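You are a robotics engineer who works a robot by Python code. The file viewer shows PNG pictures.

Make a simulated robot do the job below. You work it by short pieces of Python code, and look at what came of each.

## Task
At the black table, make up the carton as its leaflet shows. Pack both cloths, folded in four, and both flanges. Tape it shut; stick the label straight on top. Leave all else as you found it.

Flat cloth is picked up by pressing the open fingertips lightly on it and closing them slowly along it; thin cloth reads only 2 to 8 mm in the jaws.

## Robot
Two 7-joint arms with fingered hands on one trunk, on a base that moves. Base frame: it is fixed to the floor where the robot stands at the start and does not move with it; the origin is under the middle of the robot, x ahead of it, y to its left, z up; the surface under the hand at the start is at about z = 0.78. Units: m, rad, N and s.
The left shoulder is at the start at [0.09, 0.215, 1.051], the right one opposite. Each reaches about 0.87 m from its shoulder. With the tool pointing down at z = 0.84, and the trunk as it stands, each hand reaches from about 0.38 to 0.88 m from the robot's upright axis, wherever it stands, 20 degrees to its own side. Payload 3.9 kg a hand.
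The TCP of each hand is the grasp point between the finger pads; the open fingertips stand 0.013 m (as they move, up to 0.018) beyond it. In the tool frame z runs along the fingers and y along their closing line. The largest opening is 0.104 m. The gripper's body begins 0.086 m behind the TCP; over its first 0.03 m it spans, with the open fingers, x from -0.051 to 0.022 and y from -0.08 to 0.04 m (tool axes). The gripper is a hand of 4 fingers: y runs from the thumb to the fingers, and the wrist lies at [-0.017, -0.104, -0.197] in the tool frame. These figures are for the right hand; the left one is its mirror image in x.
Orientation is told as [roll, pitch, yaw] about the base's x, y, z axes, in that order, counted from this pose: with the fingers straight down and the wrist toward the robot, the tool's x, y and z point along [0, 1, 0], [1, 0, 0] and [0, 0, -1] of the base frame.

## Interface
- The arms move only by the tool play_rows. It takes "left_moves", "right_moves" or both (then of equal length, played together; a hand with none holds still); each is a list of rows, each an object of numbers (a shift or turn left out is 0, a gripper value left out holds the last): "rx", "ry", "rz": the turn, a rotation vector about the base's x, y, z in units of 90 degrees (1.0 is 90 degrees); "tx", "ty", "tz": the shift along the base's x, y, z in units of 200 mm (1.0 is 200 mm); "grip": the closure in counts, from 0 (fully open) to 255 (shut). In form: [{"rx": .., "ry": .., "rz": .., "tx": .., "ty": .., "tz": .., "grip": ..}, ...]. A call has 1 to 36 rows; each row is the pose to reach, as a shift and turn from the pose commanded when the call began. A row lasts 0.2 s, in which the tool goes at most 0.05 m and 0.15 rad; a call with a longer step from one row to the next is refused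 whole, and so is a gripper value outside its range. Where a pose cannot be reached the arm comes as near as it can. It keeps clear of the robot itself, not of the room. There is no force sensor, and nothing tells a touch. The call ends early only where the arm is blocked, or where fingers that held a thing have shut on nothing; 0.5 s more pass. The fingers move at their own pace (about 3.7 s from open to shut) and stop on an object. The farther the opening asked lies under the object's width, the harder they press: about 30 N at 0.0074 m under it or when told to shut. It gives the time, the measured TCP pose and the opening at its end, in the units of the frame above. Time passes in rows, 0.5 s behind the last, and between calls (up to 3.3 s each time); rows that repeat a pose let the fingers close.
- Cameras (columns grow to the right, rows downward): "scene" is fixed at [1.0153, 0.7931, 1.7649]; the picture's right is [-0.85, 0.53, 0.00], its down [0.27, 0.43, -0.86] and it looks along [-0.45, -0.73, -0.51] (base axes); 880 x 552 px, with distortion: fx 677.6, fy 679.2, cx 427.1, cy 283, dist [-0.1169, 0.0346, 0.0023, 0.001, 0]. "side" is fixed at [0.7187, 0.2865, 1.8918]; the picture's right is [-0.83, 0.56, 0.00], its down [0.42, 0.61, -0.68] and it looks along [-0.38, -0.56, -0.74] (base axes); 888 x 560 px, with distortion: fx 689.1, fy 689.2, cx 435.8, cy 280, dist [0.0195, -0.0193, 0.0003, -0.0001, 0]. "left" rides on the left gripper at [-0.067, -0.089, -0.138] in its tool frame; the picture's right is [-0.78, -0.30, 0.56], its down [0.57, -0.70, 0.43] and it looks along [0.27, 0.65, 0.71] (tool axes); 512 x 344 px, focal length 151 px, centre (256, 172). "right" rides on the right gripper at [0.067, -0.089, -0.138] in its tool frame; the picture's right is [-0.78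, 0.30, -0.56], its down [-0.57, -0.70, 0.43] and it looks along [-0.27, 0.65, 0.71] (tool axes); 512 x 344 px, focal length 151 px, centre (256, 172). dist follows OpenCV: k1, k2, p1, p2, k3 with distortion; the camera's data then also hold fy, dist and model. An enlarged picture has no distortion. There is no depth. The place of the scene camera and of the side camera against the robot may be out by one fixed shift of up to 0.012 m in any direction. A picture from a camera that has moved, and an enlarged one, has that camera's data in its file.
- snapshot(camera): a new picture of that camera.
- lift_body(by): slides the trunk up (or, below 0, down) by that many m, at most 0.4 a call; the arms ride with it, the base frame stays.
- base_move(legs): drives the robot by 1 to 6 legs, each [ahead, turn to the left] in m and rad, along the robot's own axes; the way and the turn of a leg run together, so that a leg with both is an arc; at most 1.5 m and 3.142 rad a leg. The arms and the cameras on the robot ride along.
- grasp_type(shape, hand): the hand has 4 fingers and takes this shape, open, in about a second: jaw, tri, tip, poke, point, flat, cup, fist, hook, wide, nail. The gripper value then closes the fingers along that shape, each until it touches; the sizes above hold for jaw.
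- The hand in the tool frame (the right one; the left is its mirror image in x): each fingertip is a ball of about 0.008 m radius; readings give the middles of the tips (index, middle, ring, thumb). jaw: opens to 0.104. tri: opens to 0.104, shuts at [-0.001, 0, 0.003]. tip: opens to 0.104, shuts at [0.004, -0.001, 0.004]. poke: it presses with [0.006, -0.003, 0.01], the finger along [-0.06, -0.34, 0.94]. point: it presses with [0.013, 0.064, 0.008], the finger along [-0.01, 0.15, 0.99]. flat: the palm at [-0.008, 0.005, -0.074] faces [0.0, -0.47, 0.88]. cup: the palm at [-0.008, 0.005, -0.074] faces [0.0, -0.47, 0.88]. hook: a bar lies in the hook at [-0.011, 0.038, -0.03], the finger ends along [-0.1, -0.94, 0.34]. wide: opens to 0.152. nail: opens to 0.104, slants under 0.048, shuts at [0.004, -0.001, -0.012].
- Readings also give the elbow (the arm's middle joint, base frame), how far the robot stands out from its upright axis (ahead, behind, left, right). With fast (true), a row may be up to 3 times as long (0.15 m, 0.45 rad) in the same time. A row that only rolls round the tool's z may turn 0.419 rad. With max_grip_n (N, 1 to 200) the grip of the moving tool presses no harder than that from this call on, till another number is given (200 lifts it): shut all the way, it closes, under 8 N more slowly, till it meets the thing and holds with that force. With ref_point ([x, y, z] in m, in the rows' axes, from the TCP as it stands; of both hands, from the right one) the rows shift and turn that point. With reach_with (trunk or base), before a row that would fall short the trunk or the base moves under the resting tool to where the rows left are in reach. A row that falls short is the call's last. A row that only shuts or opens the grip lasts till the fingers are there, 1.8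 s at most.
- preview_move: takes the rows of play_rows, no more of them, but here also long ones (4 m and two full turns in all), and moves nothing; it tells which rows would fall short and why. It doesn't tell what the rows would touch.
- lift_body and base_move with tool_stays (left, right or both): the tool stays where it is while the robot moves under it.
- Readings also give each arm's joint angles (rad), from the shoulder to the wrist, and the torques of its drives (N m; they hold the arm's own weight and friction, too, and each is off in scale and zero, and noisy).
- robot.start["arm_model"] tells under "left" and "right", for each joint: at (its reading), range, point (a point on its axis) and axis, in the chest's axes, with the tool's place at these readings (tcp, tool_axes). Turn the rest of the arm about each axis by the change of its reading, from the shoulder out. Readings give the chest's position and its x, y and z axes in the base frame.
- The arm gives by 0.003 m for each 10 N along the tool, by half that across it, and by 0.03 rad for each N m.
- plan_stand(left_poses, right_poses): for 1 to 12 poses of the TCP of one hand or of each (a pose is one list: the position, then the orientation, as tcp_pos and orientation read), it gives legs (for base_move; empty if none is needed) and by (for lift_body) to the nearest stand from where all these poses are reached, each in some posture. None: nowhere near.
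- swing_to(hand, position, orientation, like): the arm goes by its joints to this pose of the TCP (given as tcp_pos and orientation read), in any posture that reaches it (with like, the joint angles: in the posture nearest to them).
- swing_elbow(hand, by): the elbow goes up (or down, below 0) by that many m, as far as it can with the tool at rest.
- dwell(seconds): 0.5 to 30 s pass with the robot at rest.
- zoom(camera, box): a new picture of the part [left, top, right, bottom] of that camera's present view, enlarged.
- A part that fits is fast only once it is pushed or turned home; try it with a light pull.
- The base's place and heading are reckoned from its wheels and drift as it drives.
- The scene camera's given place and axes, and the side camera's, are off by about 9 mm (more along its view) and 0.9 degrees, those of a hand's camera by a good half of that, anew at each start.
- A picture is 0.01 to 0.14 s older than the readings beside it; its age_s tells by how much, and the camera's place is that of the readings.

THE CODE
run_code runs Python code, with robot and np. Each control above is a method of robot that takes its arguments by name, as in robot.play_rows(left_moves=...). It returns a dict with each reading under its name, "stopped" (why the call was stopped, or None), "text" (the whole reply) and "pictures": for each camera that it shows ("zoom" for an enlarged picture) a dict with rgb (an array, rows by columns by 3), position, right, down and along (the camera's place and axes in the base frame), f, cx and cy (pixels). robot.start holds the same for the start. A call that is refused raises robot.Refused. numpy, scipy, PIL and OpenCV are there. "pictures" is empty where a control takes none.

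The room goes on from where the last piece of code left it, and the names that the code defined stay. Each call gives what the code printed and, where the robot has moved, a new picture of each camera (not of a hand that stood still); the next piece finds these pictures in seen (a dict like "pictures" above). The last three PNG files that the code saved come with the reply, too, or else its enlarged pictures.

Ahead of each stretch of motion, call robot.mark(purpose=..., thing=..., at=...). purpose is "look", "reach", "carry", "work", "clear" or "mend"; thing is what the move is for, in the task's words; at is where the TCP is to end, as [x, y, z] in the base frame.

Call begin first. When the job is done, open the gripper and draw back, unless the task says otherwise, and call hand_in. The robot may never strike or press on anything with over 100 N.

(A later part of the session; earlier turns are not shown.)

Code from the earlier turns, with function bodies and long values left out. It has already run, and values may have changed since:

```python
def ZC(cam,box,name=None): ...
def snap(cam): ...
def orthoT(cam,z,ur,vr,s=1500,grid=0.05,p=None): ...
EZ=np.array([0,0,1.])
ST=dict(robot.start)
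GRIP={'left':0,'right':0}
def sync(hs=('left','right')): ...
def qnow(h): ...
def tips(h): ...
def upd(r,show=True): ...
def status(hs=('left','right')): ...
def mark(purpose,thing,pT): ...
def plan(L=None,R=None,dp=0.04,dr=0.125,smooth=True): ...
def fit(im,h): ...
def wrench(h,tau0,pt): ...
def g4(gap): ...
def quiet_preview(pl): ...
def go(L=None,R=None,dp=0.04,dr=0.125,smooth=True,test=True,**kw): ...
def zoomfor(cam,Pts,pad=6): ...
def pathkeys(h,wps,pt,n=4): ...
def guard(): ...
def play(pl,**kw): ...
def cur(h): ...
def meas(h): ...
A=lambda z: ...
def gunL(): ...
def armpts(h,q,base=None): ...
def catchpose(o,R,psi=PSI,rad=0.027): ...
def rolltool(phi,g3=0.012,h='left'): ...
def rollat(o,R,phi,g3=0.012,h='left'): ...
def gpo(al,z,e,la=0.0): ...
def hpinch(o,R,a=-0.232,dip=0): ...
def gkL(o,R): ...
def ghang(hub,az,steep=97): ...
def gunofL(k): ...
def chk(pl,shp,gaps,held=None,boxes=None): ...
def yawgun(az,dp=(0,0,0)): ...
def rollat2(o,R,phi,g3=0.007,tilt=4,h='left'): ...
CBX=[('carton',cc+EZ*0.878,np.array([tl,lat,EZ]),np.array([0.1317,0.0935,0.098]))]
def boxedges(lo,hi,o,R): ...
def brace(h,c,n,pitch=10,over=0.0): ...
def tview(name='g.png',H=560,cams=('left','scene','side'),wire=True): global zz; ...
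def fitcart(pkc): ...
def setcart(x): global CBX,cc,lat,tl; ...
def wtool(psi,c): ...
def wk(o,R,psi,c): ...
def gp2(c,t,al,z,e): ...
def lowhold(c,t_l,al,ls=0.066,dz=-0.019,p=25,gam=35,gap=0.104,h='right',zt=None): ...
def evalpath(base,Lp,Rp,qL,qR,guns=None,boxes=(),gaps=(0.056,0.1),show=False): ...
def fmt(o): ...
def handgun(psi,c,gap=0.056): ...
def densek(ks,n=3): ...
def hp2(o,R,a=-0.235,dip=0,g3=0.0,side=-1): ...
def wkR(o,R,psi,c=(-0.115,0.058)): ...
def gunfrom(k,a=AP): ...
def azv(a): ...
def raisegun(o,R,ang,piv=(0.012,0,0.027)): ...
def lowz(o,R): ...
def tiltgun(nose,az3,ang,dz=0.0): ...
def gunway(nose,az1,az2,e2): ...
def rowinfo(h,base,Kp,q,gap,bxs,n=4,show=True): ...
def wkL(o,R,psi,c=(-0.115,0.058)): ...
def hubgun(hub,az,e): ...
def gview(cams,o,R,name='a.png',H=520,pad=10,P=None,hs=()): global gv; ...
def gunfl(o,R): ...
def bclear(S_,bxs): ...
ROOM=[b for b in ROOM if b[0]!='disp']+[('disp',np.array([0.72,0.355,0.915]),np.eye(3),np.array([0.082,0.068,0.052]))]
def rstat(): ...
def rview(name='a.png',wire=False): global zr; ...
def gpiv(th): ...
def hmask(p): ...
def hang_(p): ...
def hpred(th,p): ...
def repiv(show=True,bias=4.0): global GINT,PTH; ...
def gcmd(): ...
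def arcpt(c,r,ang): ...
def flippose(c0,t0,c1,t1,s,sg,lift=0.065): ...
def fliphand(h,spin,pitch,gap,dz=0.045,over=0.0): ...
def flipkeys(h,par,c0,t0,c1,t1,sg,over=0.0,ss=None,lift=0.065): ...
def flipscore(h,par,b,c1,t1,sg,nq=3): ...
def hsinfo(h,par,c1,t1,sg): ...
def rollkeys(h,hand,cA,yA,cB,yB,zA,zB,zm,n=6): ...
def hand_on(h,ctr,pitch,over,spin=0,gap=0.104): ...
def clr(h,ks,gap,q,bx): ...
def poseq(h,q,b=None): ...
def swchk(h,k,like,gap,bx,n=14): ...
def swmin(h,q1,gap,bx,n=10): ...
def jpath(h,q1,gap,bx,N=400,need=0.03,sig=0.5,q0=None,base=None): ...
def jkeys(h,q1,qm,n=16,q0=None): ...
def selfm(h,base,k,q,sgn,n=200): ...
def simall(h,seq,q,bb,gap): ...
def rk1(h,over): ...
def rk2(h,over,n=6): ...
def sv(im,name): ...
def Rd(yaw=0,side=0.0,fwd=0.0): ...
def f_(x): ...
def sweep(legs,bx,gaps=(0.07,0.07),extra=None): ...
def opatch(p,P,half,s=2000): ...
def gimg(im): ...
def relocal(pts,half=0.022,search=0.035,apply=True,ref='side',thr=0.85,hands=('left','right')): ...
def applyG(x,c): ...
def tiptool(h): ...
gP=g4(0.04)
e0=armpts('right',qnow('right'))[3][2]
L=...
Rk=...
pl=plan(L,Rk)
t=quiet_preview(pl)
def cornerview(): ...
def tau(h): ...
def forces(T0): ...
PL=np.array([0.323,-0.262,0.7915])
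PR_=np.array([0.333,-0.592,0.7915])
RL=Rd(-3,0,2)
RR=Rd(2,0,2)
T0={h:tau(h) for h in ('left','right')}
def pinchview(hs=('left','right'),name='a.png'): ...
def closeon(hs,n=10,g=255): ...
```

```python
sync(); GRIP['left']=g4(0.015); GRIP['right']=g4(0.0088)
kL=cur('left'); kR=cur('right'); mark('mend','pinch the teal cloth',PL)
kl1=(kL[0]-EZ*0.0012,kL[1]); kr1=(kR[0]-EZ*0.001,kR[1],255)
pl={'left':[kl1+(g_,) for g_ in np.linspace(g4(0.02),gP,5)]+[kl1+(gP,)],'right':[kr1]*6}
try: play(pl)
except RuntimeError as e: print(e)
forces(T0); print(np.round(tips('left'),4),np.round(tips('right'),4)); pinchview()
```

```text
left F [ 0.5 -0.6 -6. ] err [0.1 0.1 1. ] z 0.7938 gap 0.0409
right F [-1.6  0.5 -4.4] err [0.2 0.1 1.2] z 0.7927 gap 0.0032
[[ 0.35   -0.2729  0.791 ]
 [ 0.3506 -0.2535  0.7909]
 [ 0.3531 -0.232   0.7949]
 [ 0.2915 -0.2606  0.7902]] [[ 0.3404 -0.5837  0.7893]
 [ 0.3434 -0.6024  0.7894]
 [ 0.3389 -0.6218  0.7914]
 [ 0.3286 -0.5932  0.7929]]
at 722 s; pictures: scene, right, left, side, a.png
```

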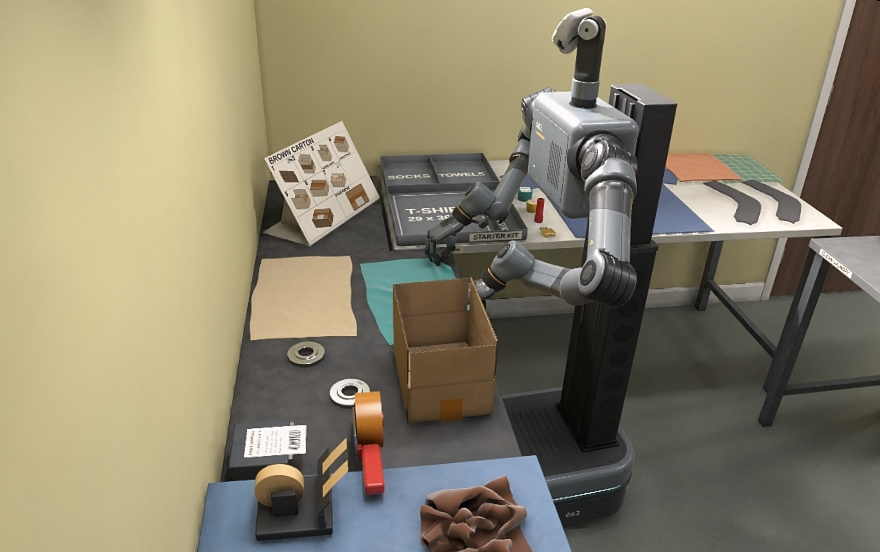

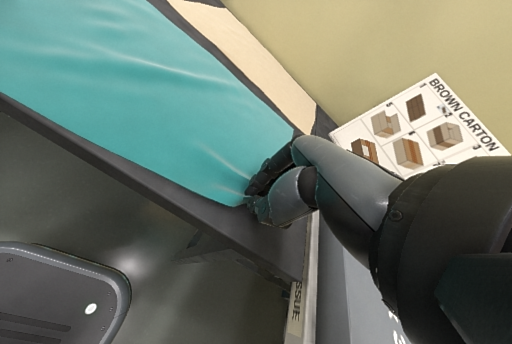

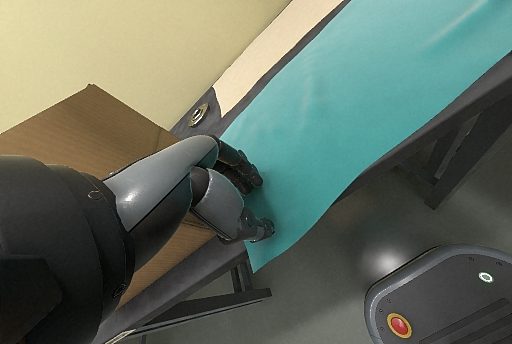

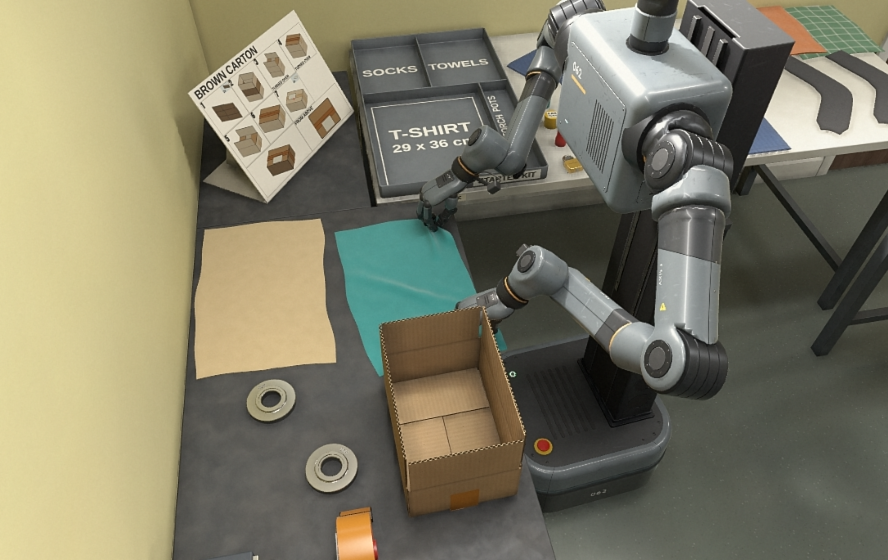

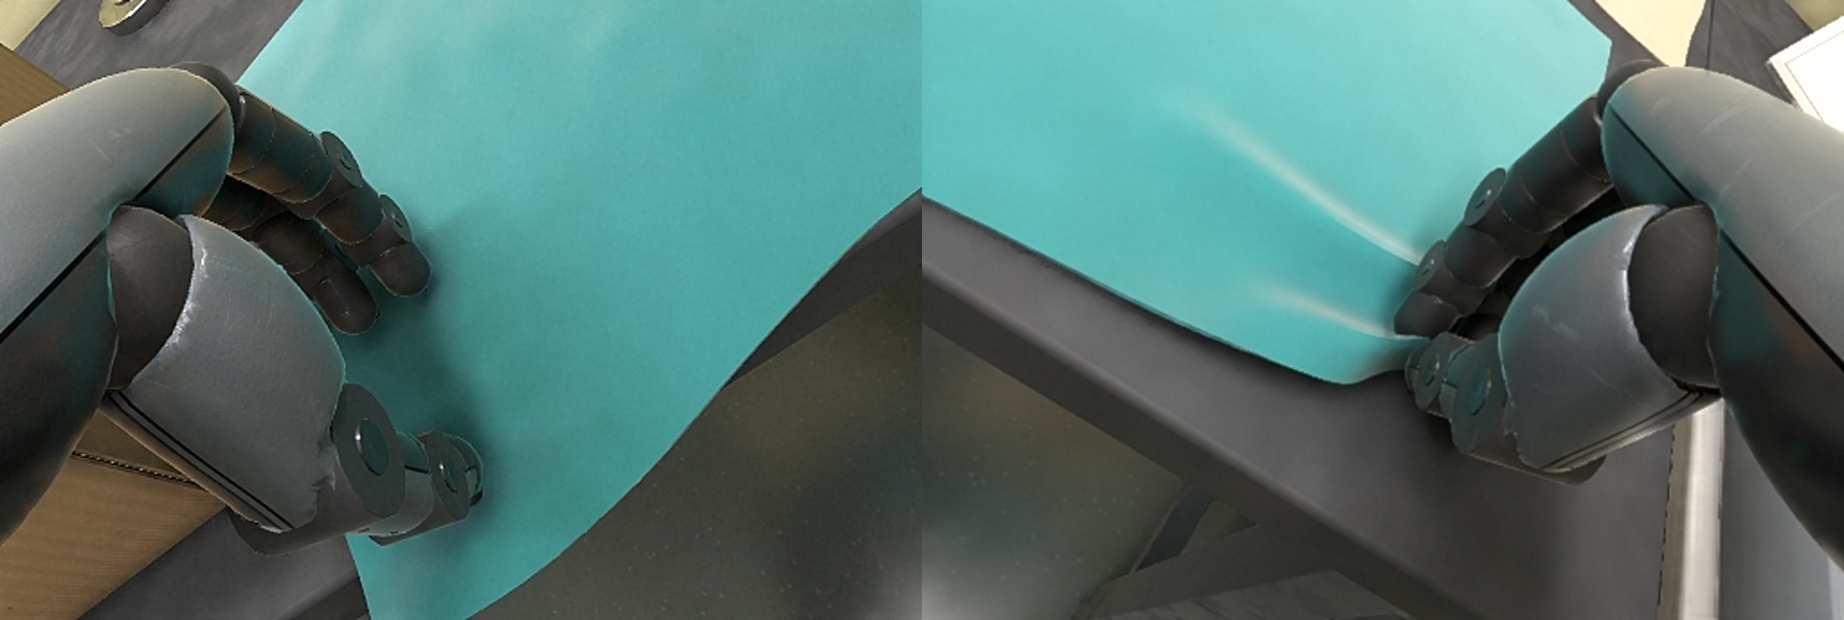

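```python
kL=cur('left')
go([(kL[0]+[0.0,0,-0.001],kL[1]),(kL[0]+[0.052,0,-0.001],kL[1]),(kL[0]+[0.052,0,0.008],kL[1]),(kL[0]+[0.025,0,0.012],kL[1])],None,0.012)
print(np.round(tips('left'),4))
sv(np.hstack([orthoT('left',0.782,(0.26,0.42),(-0.42,-0.18),3500,0.02,p=snap('left')),fit(A(ZC('left',[190,120,350,260])),561)[:560]]) if True else None,'a.png')
```

```text
[[ 0.3744 -0.2734  0.8012]
 [ 0.3749 -0.254   0.8011]
 [ 0.3774 -0.2325  0.8052]
 [ 0.3184 -0.261   0.8001]]
at 725 s; pictures: scene, left, side, a.png
```

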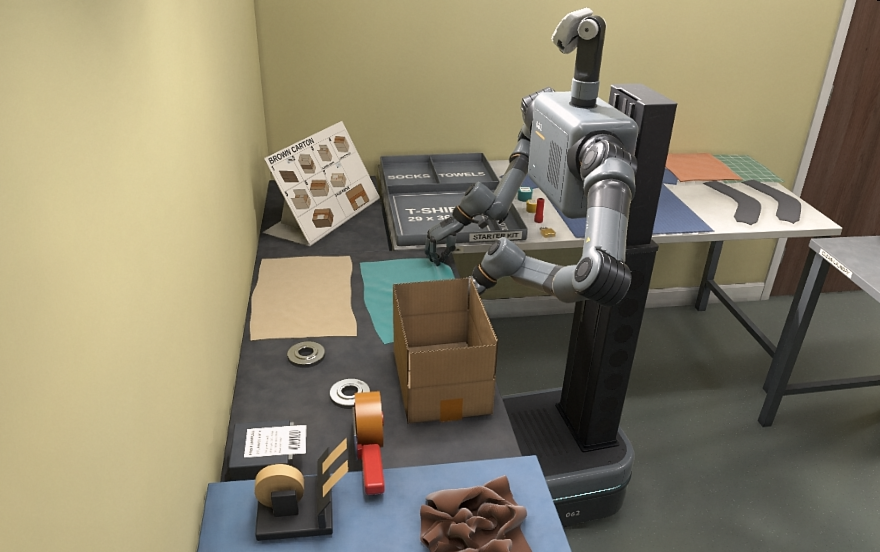

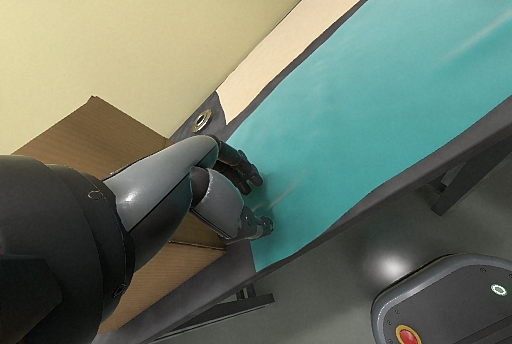

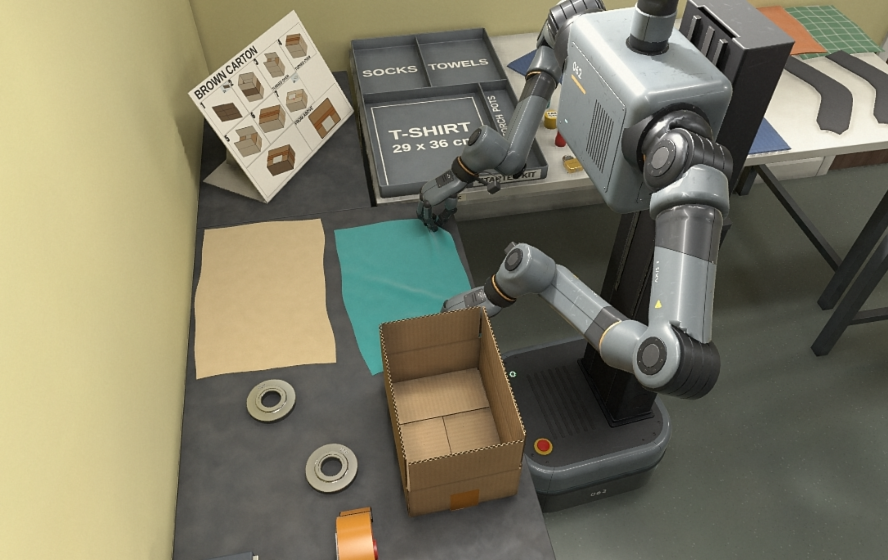

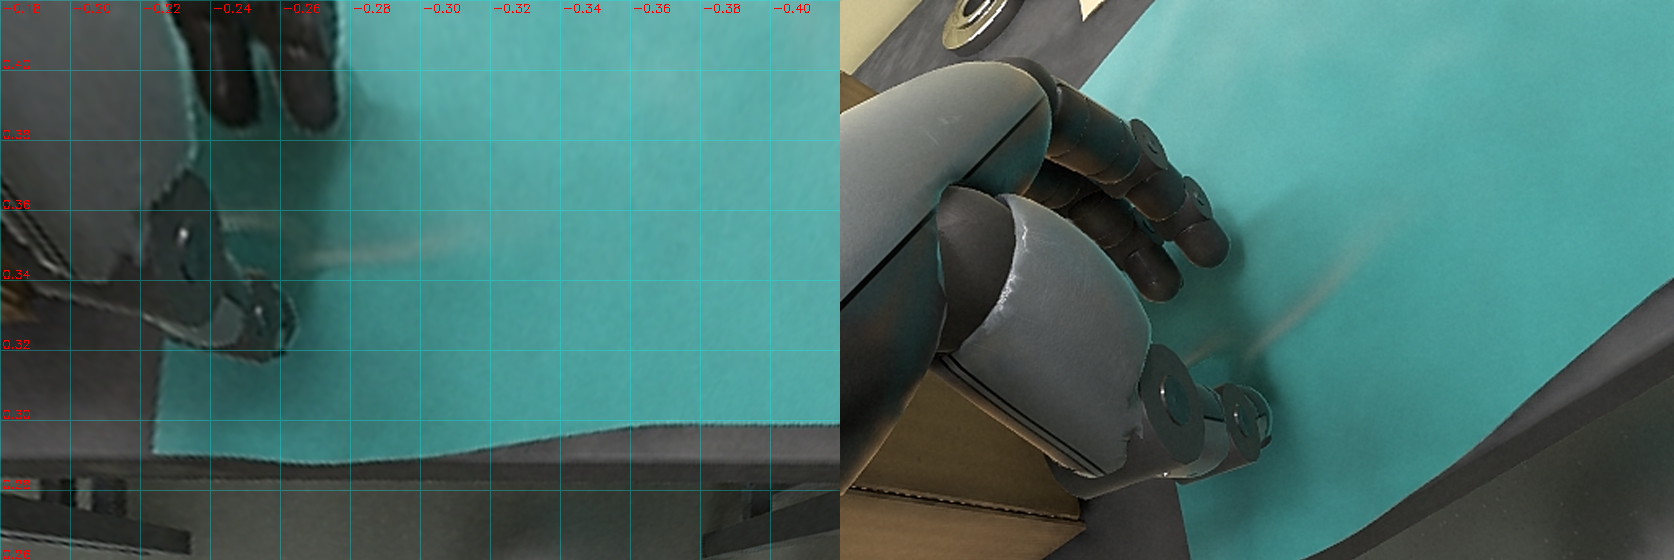

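```python
RL=Rd(-3,0,4); PL=np.array([0.311,-0.258,0.7915])
go([(PL+EZ*0.008,RL),(PL,RL)],None,0.012); forces({'left':T0['left']}); print(np.round(tips('left'),4))
def closemove(hs,dv,n=9,g=255):
    pl={h:[(cur(h)[0]+np.array(dv[h])*min(1,(i+1)/n),cur(h)[1],GRIP[h]+(g-GRIP[h])*min(1,(i+1)/n)) for i in range(n+2)] for h in hs}
    try: play(pl)
    except RuntimeError as e:
        print(e)
        for h in hs: GRIP[h]=g4(ST[h+'_finger_gap'])
mark('work','pinch the teal cloth',PL)
closemove(['left'],{'left':[0.014,0,-0.0005]}); forces(T0); print(np.round(tips('left'),4)); pinchview()
```

```text
left F [-1.2  0.9 -1.8] err [-0.6  0.2  0.4] z 0.7918 gap 0.0395
[[ 0.3375 -0.2683  0.79  ]
 [ 0.3381 -0.2489  0.7898]
 [ 0.3404 -0.2274  0.7938]
 [ 0.2816 -0.2556  0.7864]]
left F [-0.7  0.3 -2.5] err [-0.2 -0.6  0.4] z 0.7912 gap 0.0042
right F [-1.4 -0.  -4.7] err [0.3 0.1 1.4] z 0.7929 gap 0.0021
[[ 0.334  -0.2675  0.789 ]
 [ 0.3344 -0.2484  0.7904]
 [ 0.3336 -0.2289  0.7919]
 [ 0.328  -0.2583  0.7941]]
at 730 s; pictures: scene, left, side, a.png
```

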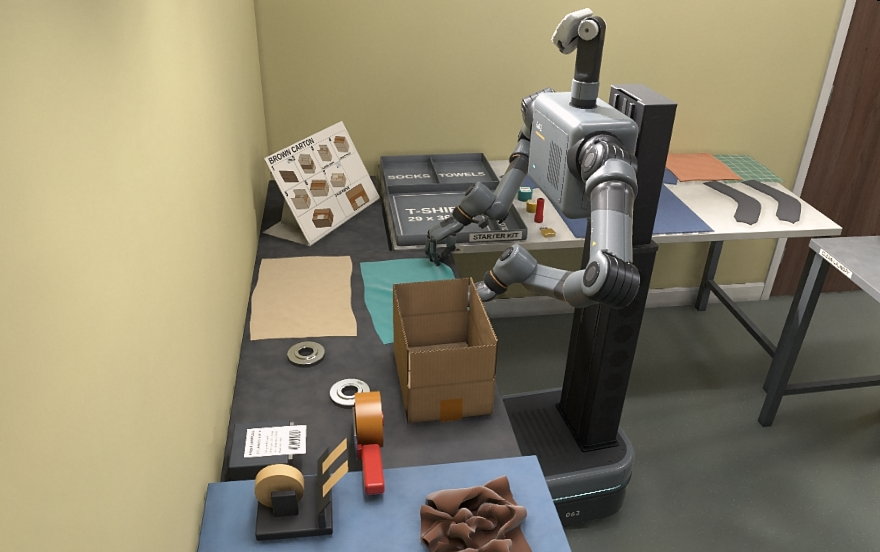

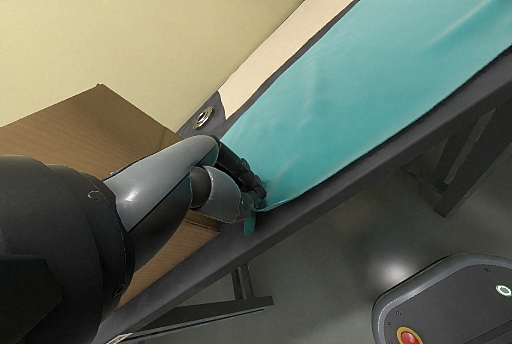

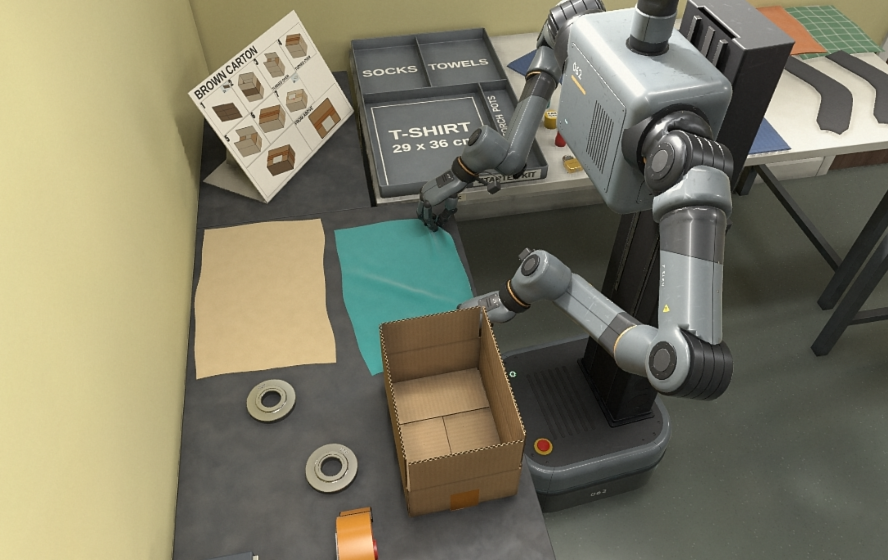

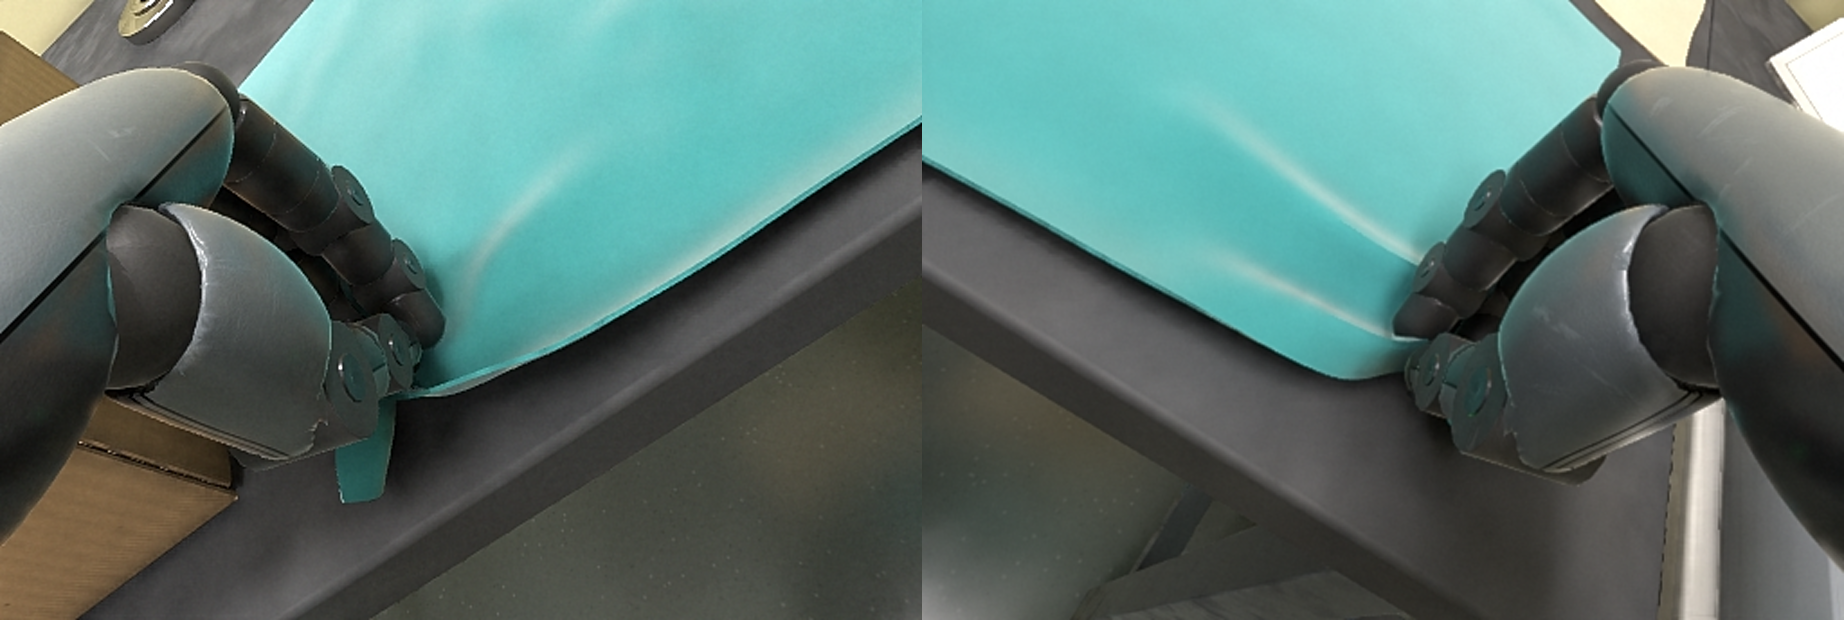

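```python
L=pathkeys('left',[(np.array([0.335,-0.259,0.825]),Rd(-3,-3,2)),(np.array([0.375,-0.259,0.872]),Rd(-3,-8,0)),(np.array([0.425,-0.259,0.888]),Rd(-3,-10,-4))],np.zeros(3))
Rk=pathkeys('right',[(np.array([0.345,-0.592,0.825]),Rd(2,0,2)),(np.array([0.388,-0.592,0.872]),Rd(2,0,0)),(np.array([0.443,-0.592,0.888]),Rd(2,0,-4))],np.zeros(3))
pl=plan(L,Rk,0.018)
for h in pl: clr(h,pl[h],0.005,qnow(h),ROOM+CBX)
t=quiet_preview(pl); print(t[:60])
def clothview(c=(0.45,-0.43),r=(0.18,0.26),name='a.png',z1=0.88,cams=('side','scene')):
    P=np.array([[c[0]+a*r[0],c[1]+b*r[1],z] for a in(-1,1) for b in(-1,1) for z in (0.78,z1)])
    sv(np.hstack([fit(A(zoomfor(c_,P,pad=2)),620) for c_ in cams]),name)
if t.startswith('every'):
    mark('work','fold the teal cloth',Rk[-1][0]); play(pl); print(ST['left_finger_gap'],ST['right_finger_gap']); clothview()
```

```text
left ik 0.000 m 0.12 [(8, 'table', 'th', 0), (26, 'carton', 'f2', 0), (306, 'blue', 'arm', 6)] [ 0.4  1.1 -1.5  2.3 -0.3 -1.2  1.7] [ 0.7  1.  -1.3  2.3  0.3 -1.5  1.3]
right ik 0.000 m 0.06 [(8, 'table', 'f1', 0), (58, 'white', 'f2', 0), (113, 'leaf', 'f2', 9)] [-0.4  1.  -0.7  2.3 -0.3 -1.   1.3] [ 0.   1.1 -0.6  2.3  0.3 -1.3  1.1]
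every row is in reach
left fingertips at the last pose, as n
STOPPED: stopped in row 10 (left hand): the held thing left the tool; the commanded pose is now the measured one
NOTE ['stopped in row 10 (left hand): the held thing left the tool; the commanded pose is now the measured one']
!! play ended []
Traceback (most recent call last):
  File "code436", line 10, in <module>
    mark('work','fold the teal cloth',Rk[-1][0]); play(pl); print(ST['left_finger_gap'],ST['right_finger_gap']); clothview()
                                                  ~~~~^^^^
  File "code108", line 10, in play
    def play(pl,**kw): guard(); return _play(pl,**kw)
                                       ~~~~~^^^^^^^^^
  File "code169", line 40, in _play
    raise RuntimeError('move not completed')
RuntimeError: move not completed
at 734 s; pictures: scene, right, left, side
```

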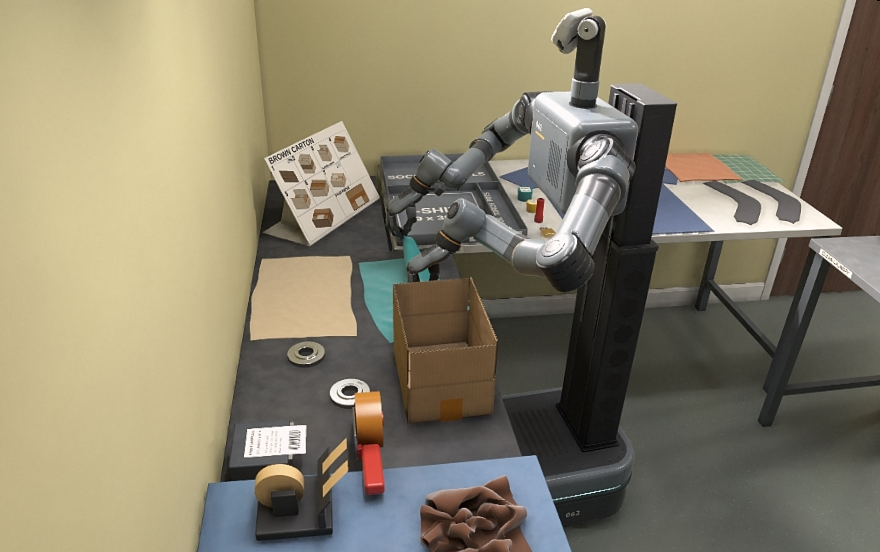

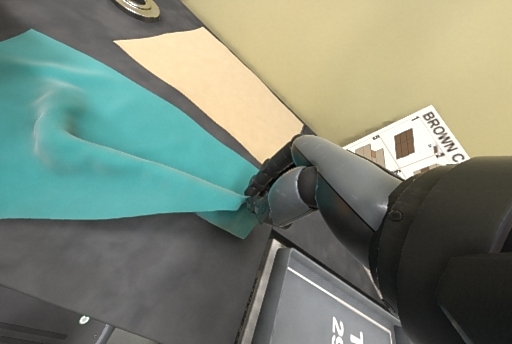

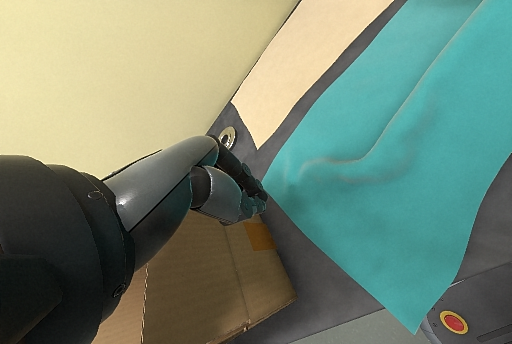

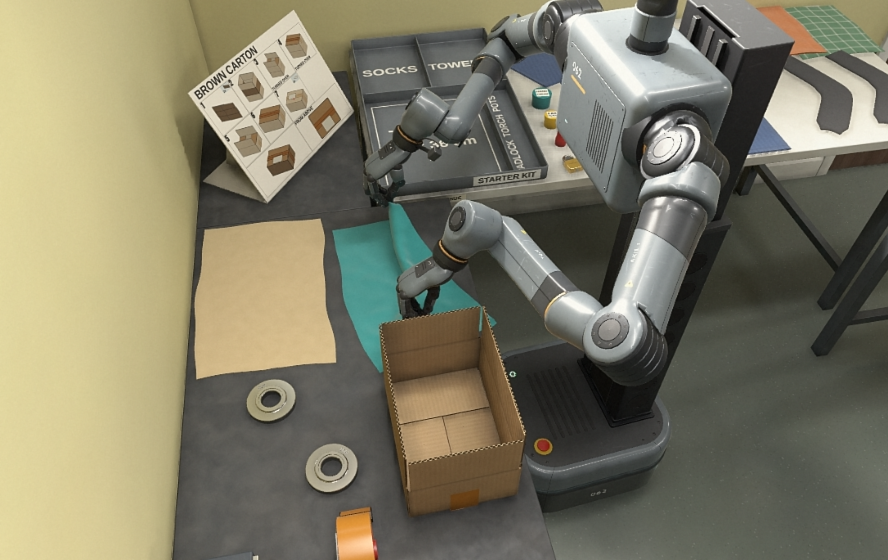

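```python
GRIP['right']=255; GRIP['left']=255
sv(orthoT('left',0.782,(0.24,0.58),(-0.50,-0.16),2200,0.02,p=snap('left')),'b.png')
Rk=pathkeys('right',[(np.array([0.39,-0.592,0.868]),Rd(2,0,0)),(np.array([0.348,-0.592,0.822]),Rd(2,0,2)),(np.array([0.337,-0.592,0.803]),Rd(2,0,2))],np.zeros(3))
L=pathkeys('left',[(np.array([0.40,-0.275,0.875]),Rd(-3,-5,0),g4(0.02)),(np.array([0.36,-0.29,0.85]),Rd(-3,0,2),g4(0.04)),(np.array([0.335,-0.30,0.84]),Rd(-3,0,3),g4(0.05))],np.zeros(3))
mark('mend','teal cloth',L[-1][0]); go(L,Rk,0.016); print(ST['left_finger_gap'],ST['right_finger_gap'])
sv(np.hstack([orthoT('left',0.782,(0.24,0.44),(-0.46,-0.20),3200,0.02,p=snap('left')),orthoT('side',0.782,(0.24,0.64),(-0.70,-0.16),1600,0.05)]),'a.png')
```

```text
0.0473 0.0021
at 743 s; pictures: scene, right, left, side, b.png, a.png
```

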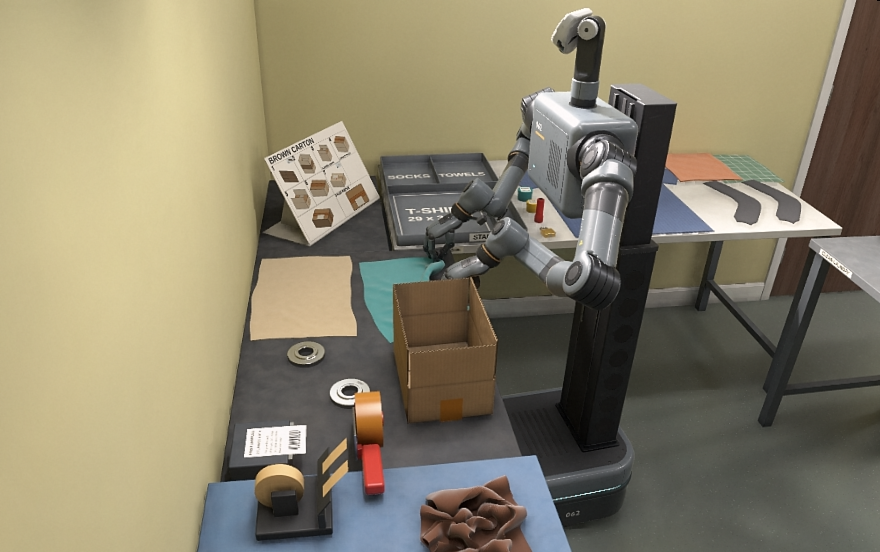

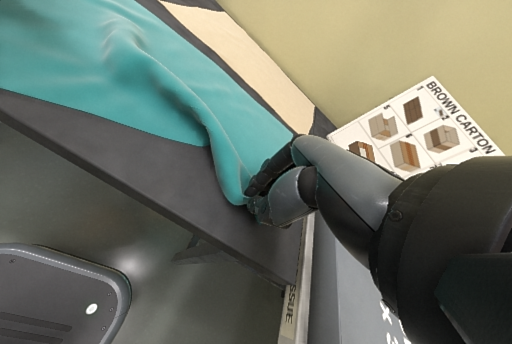

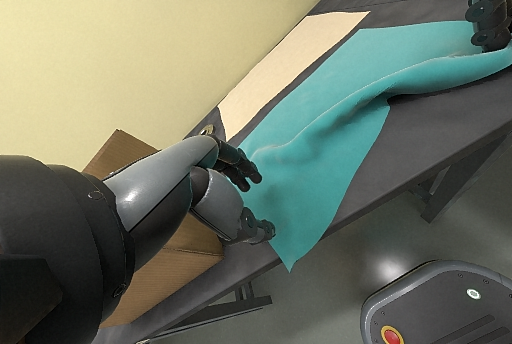

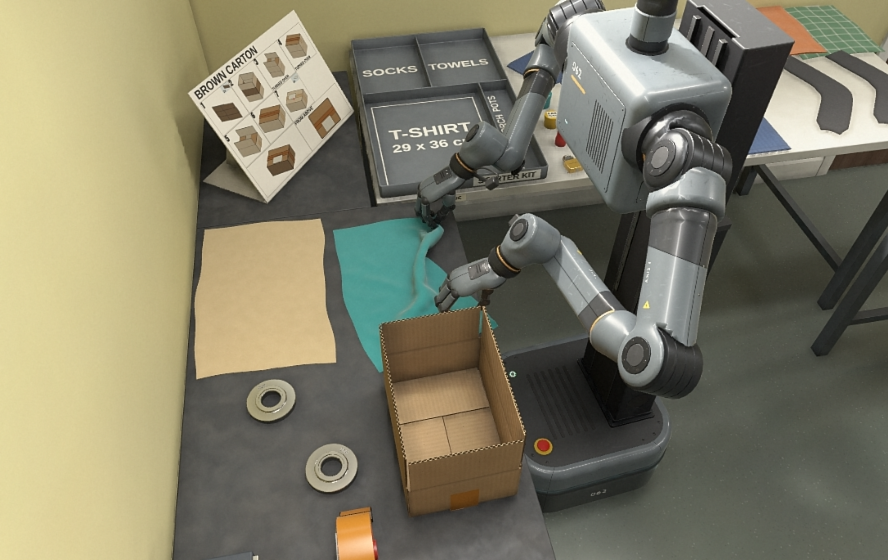

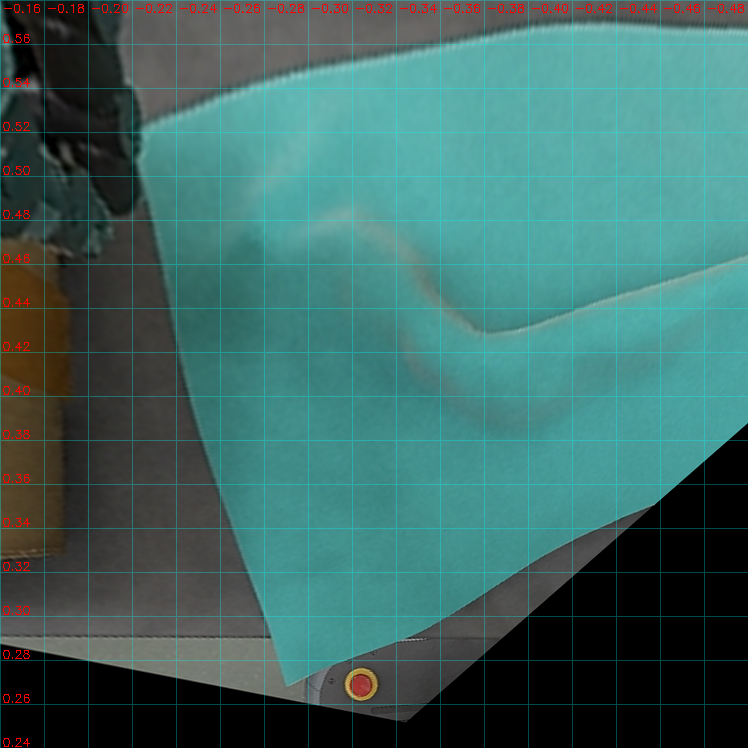

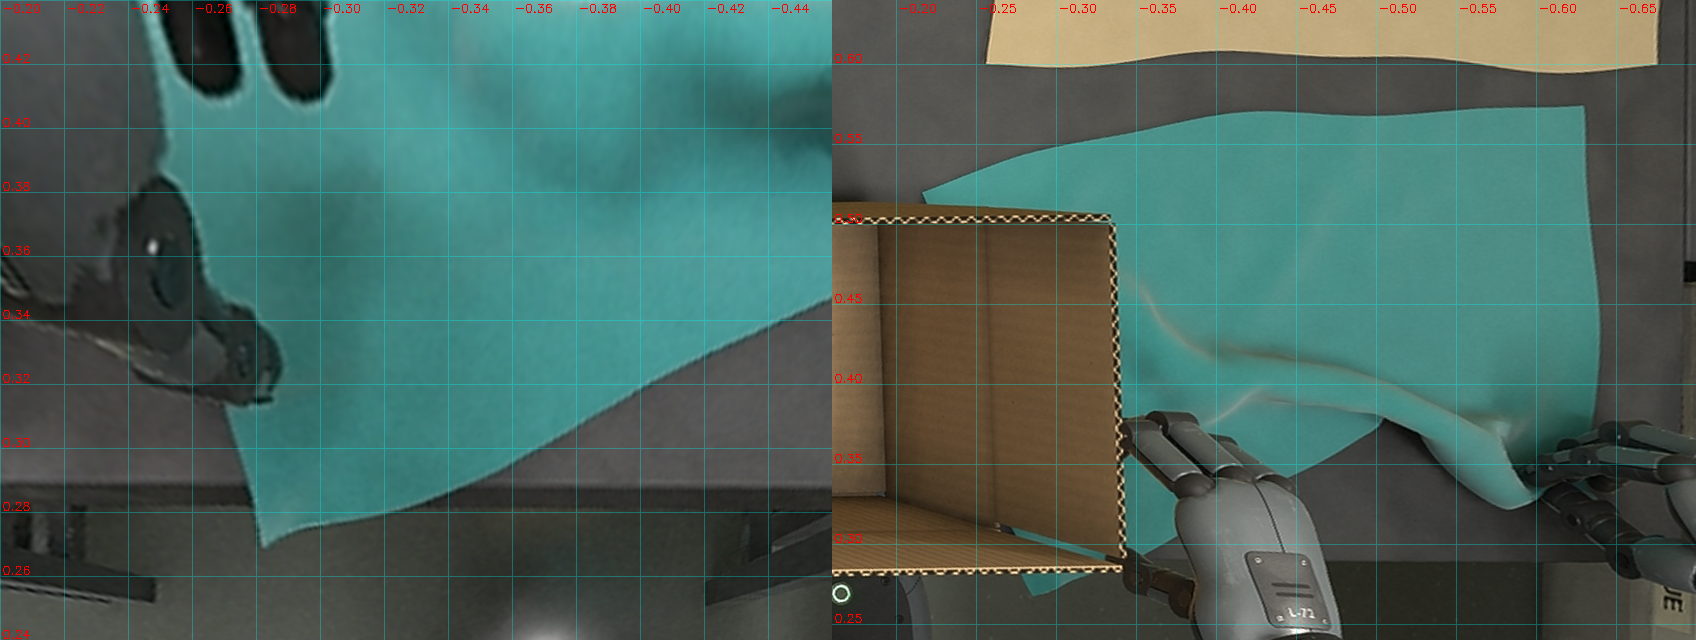

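```python
RL=Rd(12,0,3.5); y_=azv(12); PL=np.array([0.2995,-0.305,0.7900])+y_*0.0315
T0['left']=tau('left')
go([(PL+EZ*0.014,RL),(PL,RL)],None,0.014); forces({'left':T0['left']}); print(np.round(tips('left'),4))
mark('work','pinch the teal cloth',PL)
closemove(['left'],{'left':y_*0.018},n=10); forces(T0); print(np.round(tips('left'),4)); pinchview()
```

```text
left F [-0.6  0.4 -7.3] err [-0.7 -1.   4.8] z 0.7947 gap 0.0497
[[ 0.3639 -0.3024  0.7925]
 [ 0.3607 -0.2825  0.7924]
 [ 0.3554 -0.2609  0.7965]
 [ 0.2964 -0.3055  0.7906]]
left F [-1.5  0.8 -8. ] err [ 1.8 -0.7  4.2] z 0.7939 gap 0.0000
right F [-0.8  0.1 -0. ] err [-0.6 -0.   0.2] z 0.8032 gap 0.0021
[[ 0.3574 -0.301   0.7892]
 [ 0.3513 -0.2844  0.7897]
 [ 0.343  -0.2669  0.7933]
 [ 0.3453 -0.2956  0.7897]]
at 749 s; pictures: scene, left, side, a.png
```

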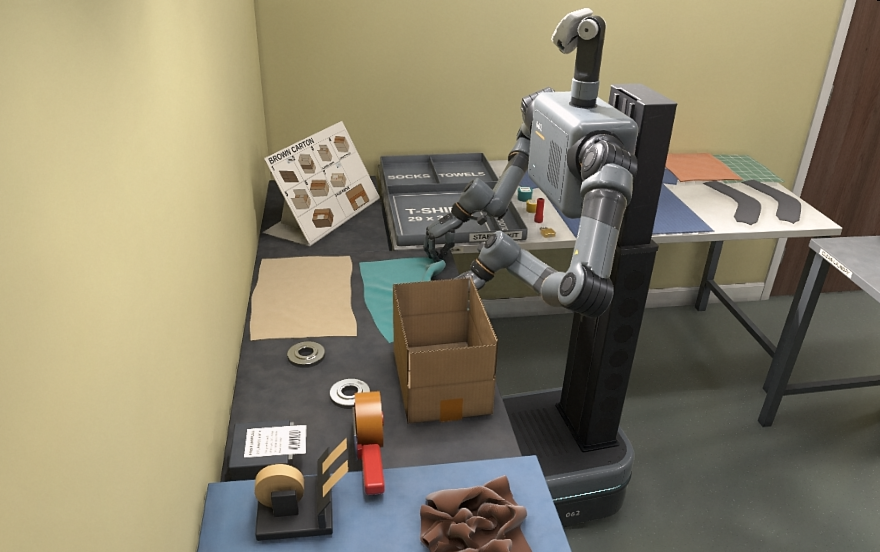

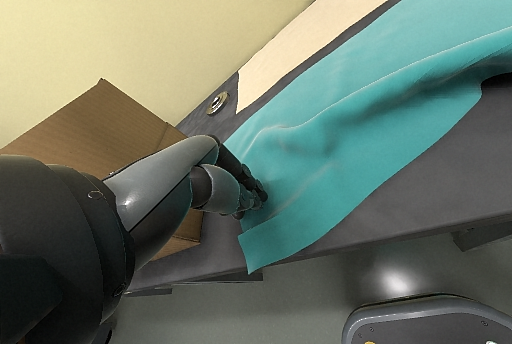

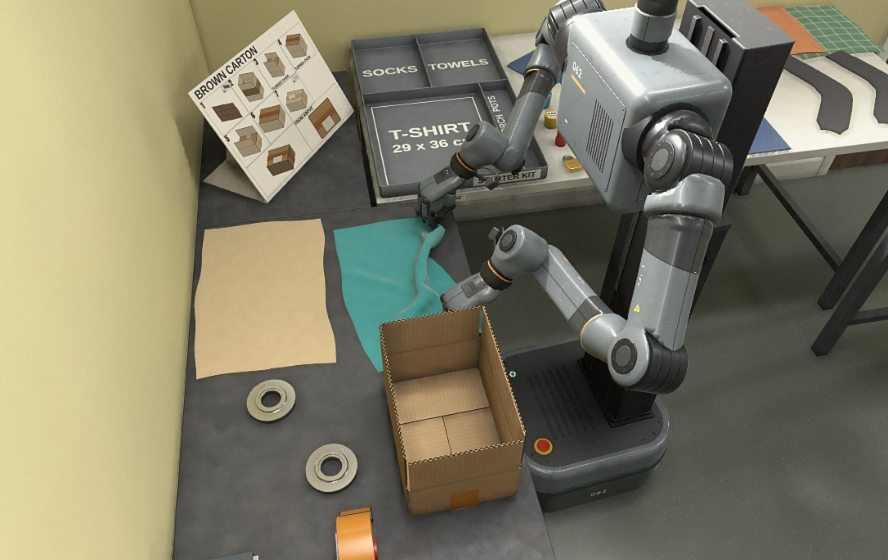

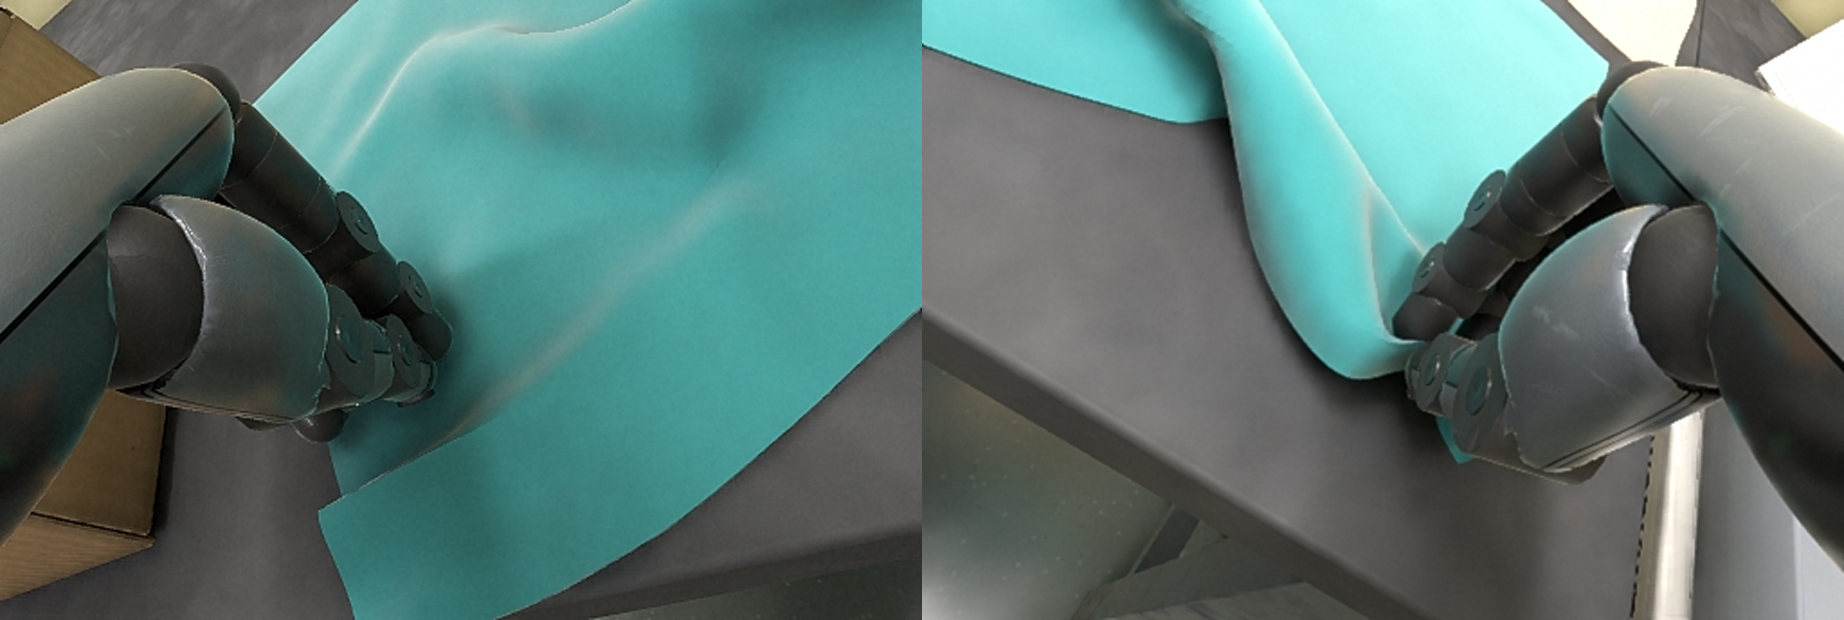

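```python
kL=cur('left'); mark('mend','teal cloth',kL[0])
go([(kL[0]+[0,0,0.016],kL[1],255),(kL[0]+[-0.01,0,0.03],kL[1],g4(0.025)),(kL[0]+[-0.025,0,0.03],kL[1],g4(0.05))],None,0.01)
sv(np.hstack([orthoT('left',0.782,(0.24,0.44),(-0.46,-0.20),3200,0.02,p=snap('left')),fit(A(ZC('left',[190,120,390,300])),641)[:640]]),'a.png')
```

```text
at 751 s; pictures: scene, left, side, a.png
```

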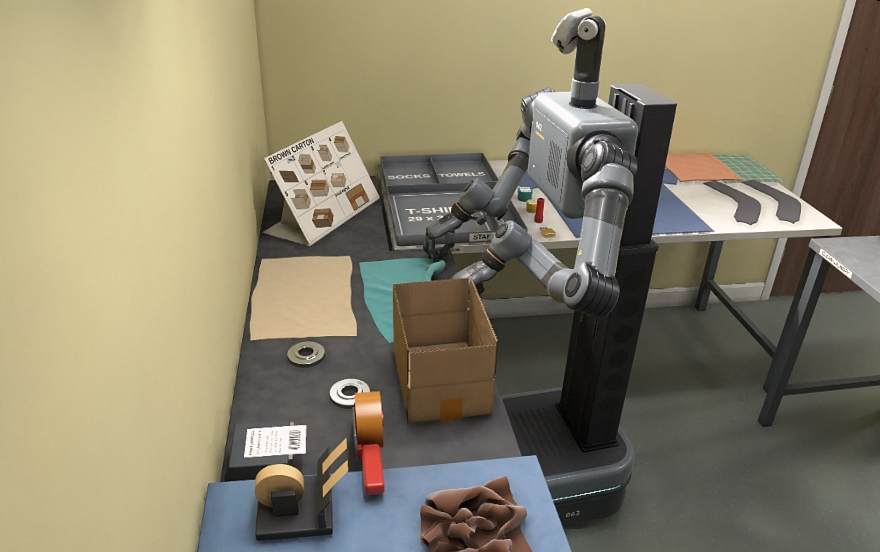

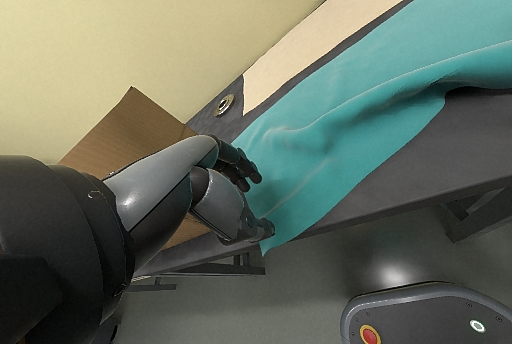

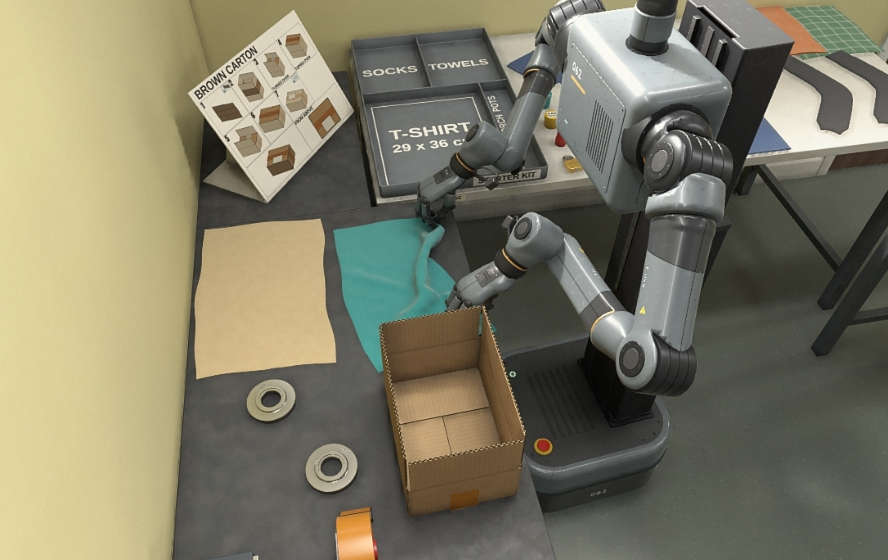

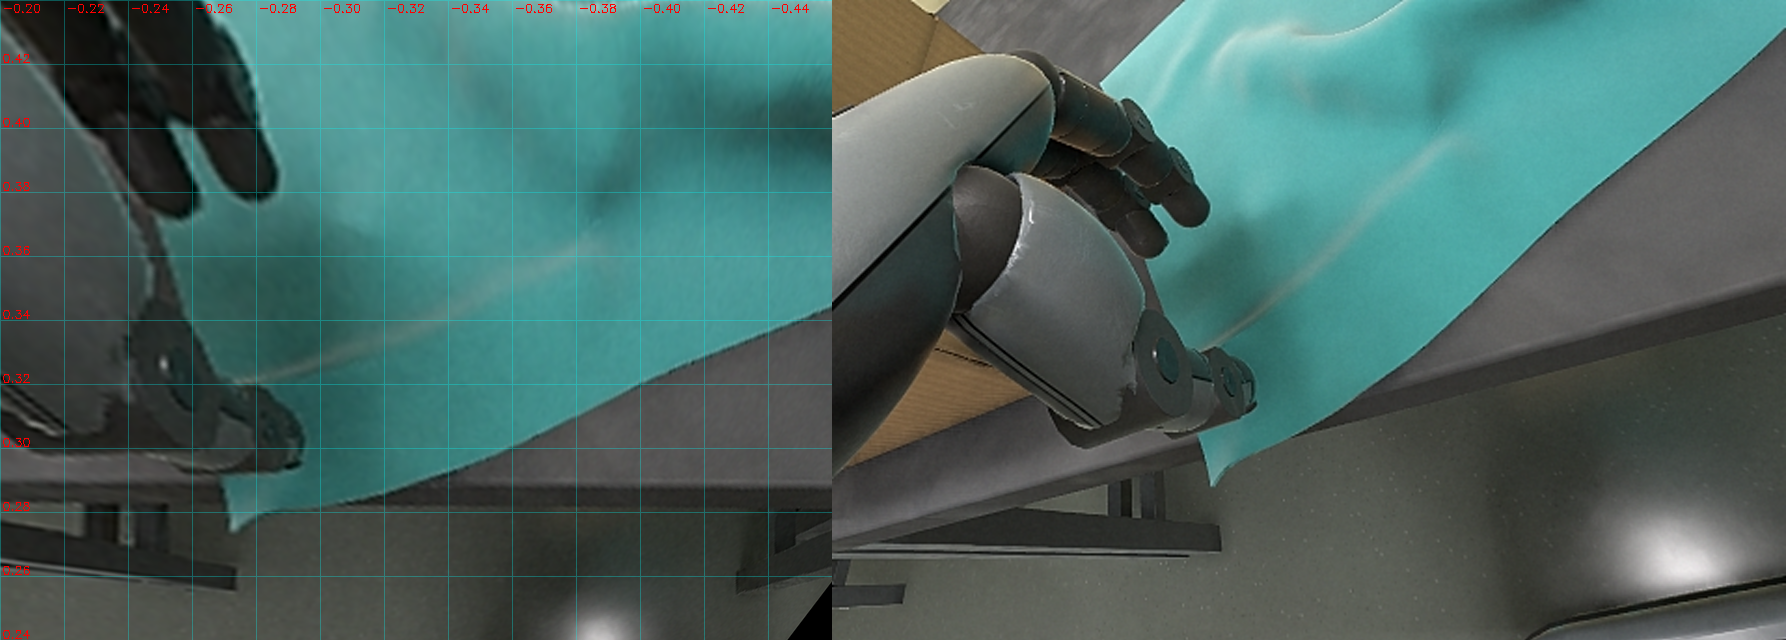

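```python
RL=Rd(12,0,5); PL=np.array([0.2735,-0.303,0.7895])+y_*0.0335
T0['left']=tau('left')
go([(PL+EZ*0.016,RL),(PL,RL)],None,0.014); forces({'left':T0['left']}); print(np.round(tips('left'),4))
mark('work','pinch the teal cloth',PL)
closemove(['left'],{'left':y_*0.010+EZ*0.001},n=12); forces(T0); print(np.round(tips('left'),4)); pinchview()
```

```text
left F [-2.7 -0.  -0.9] err [-0.1 -0.   0.7] z 0.7901 gap 0.0497
[[ 0.3415 -0.2992  0.7889]
 [ 0.3361 -0.2789  0.7891]
 [ 0.3317 -0.2576  0.7935]
 [ 0.2736 -0.3034  0.7843]]
left F [20.8  7.2 -4.5] err [-11.5  -5.5   0.8] z 0.7909 gap 0.0010
right F [-0.7  0.  -0.2] err [-2.6 -0.9  1.2] z 0.8042 gap 0.0021
[[ 0.3055 -0.3069  0.7911]
 [ 0.3058 -0.2882  0.7905]
 [ 0.3015 -0.2688  0.7909]
 [ 0.2904 -0.3004  0.7864]]
at 758 s; pictures: scene, left, side, a.png
```

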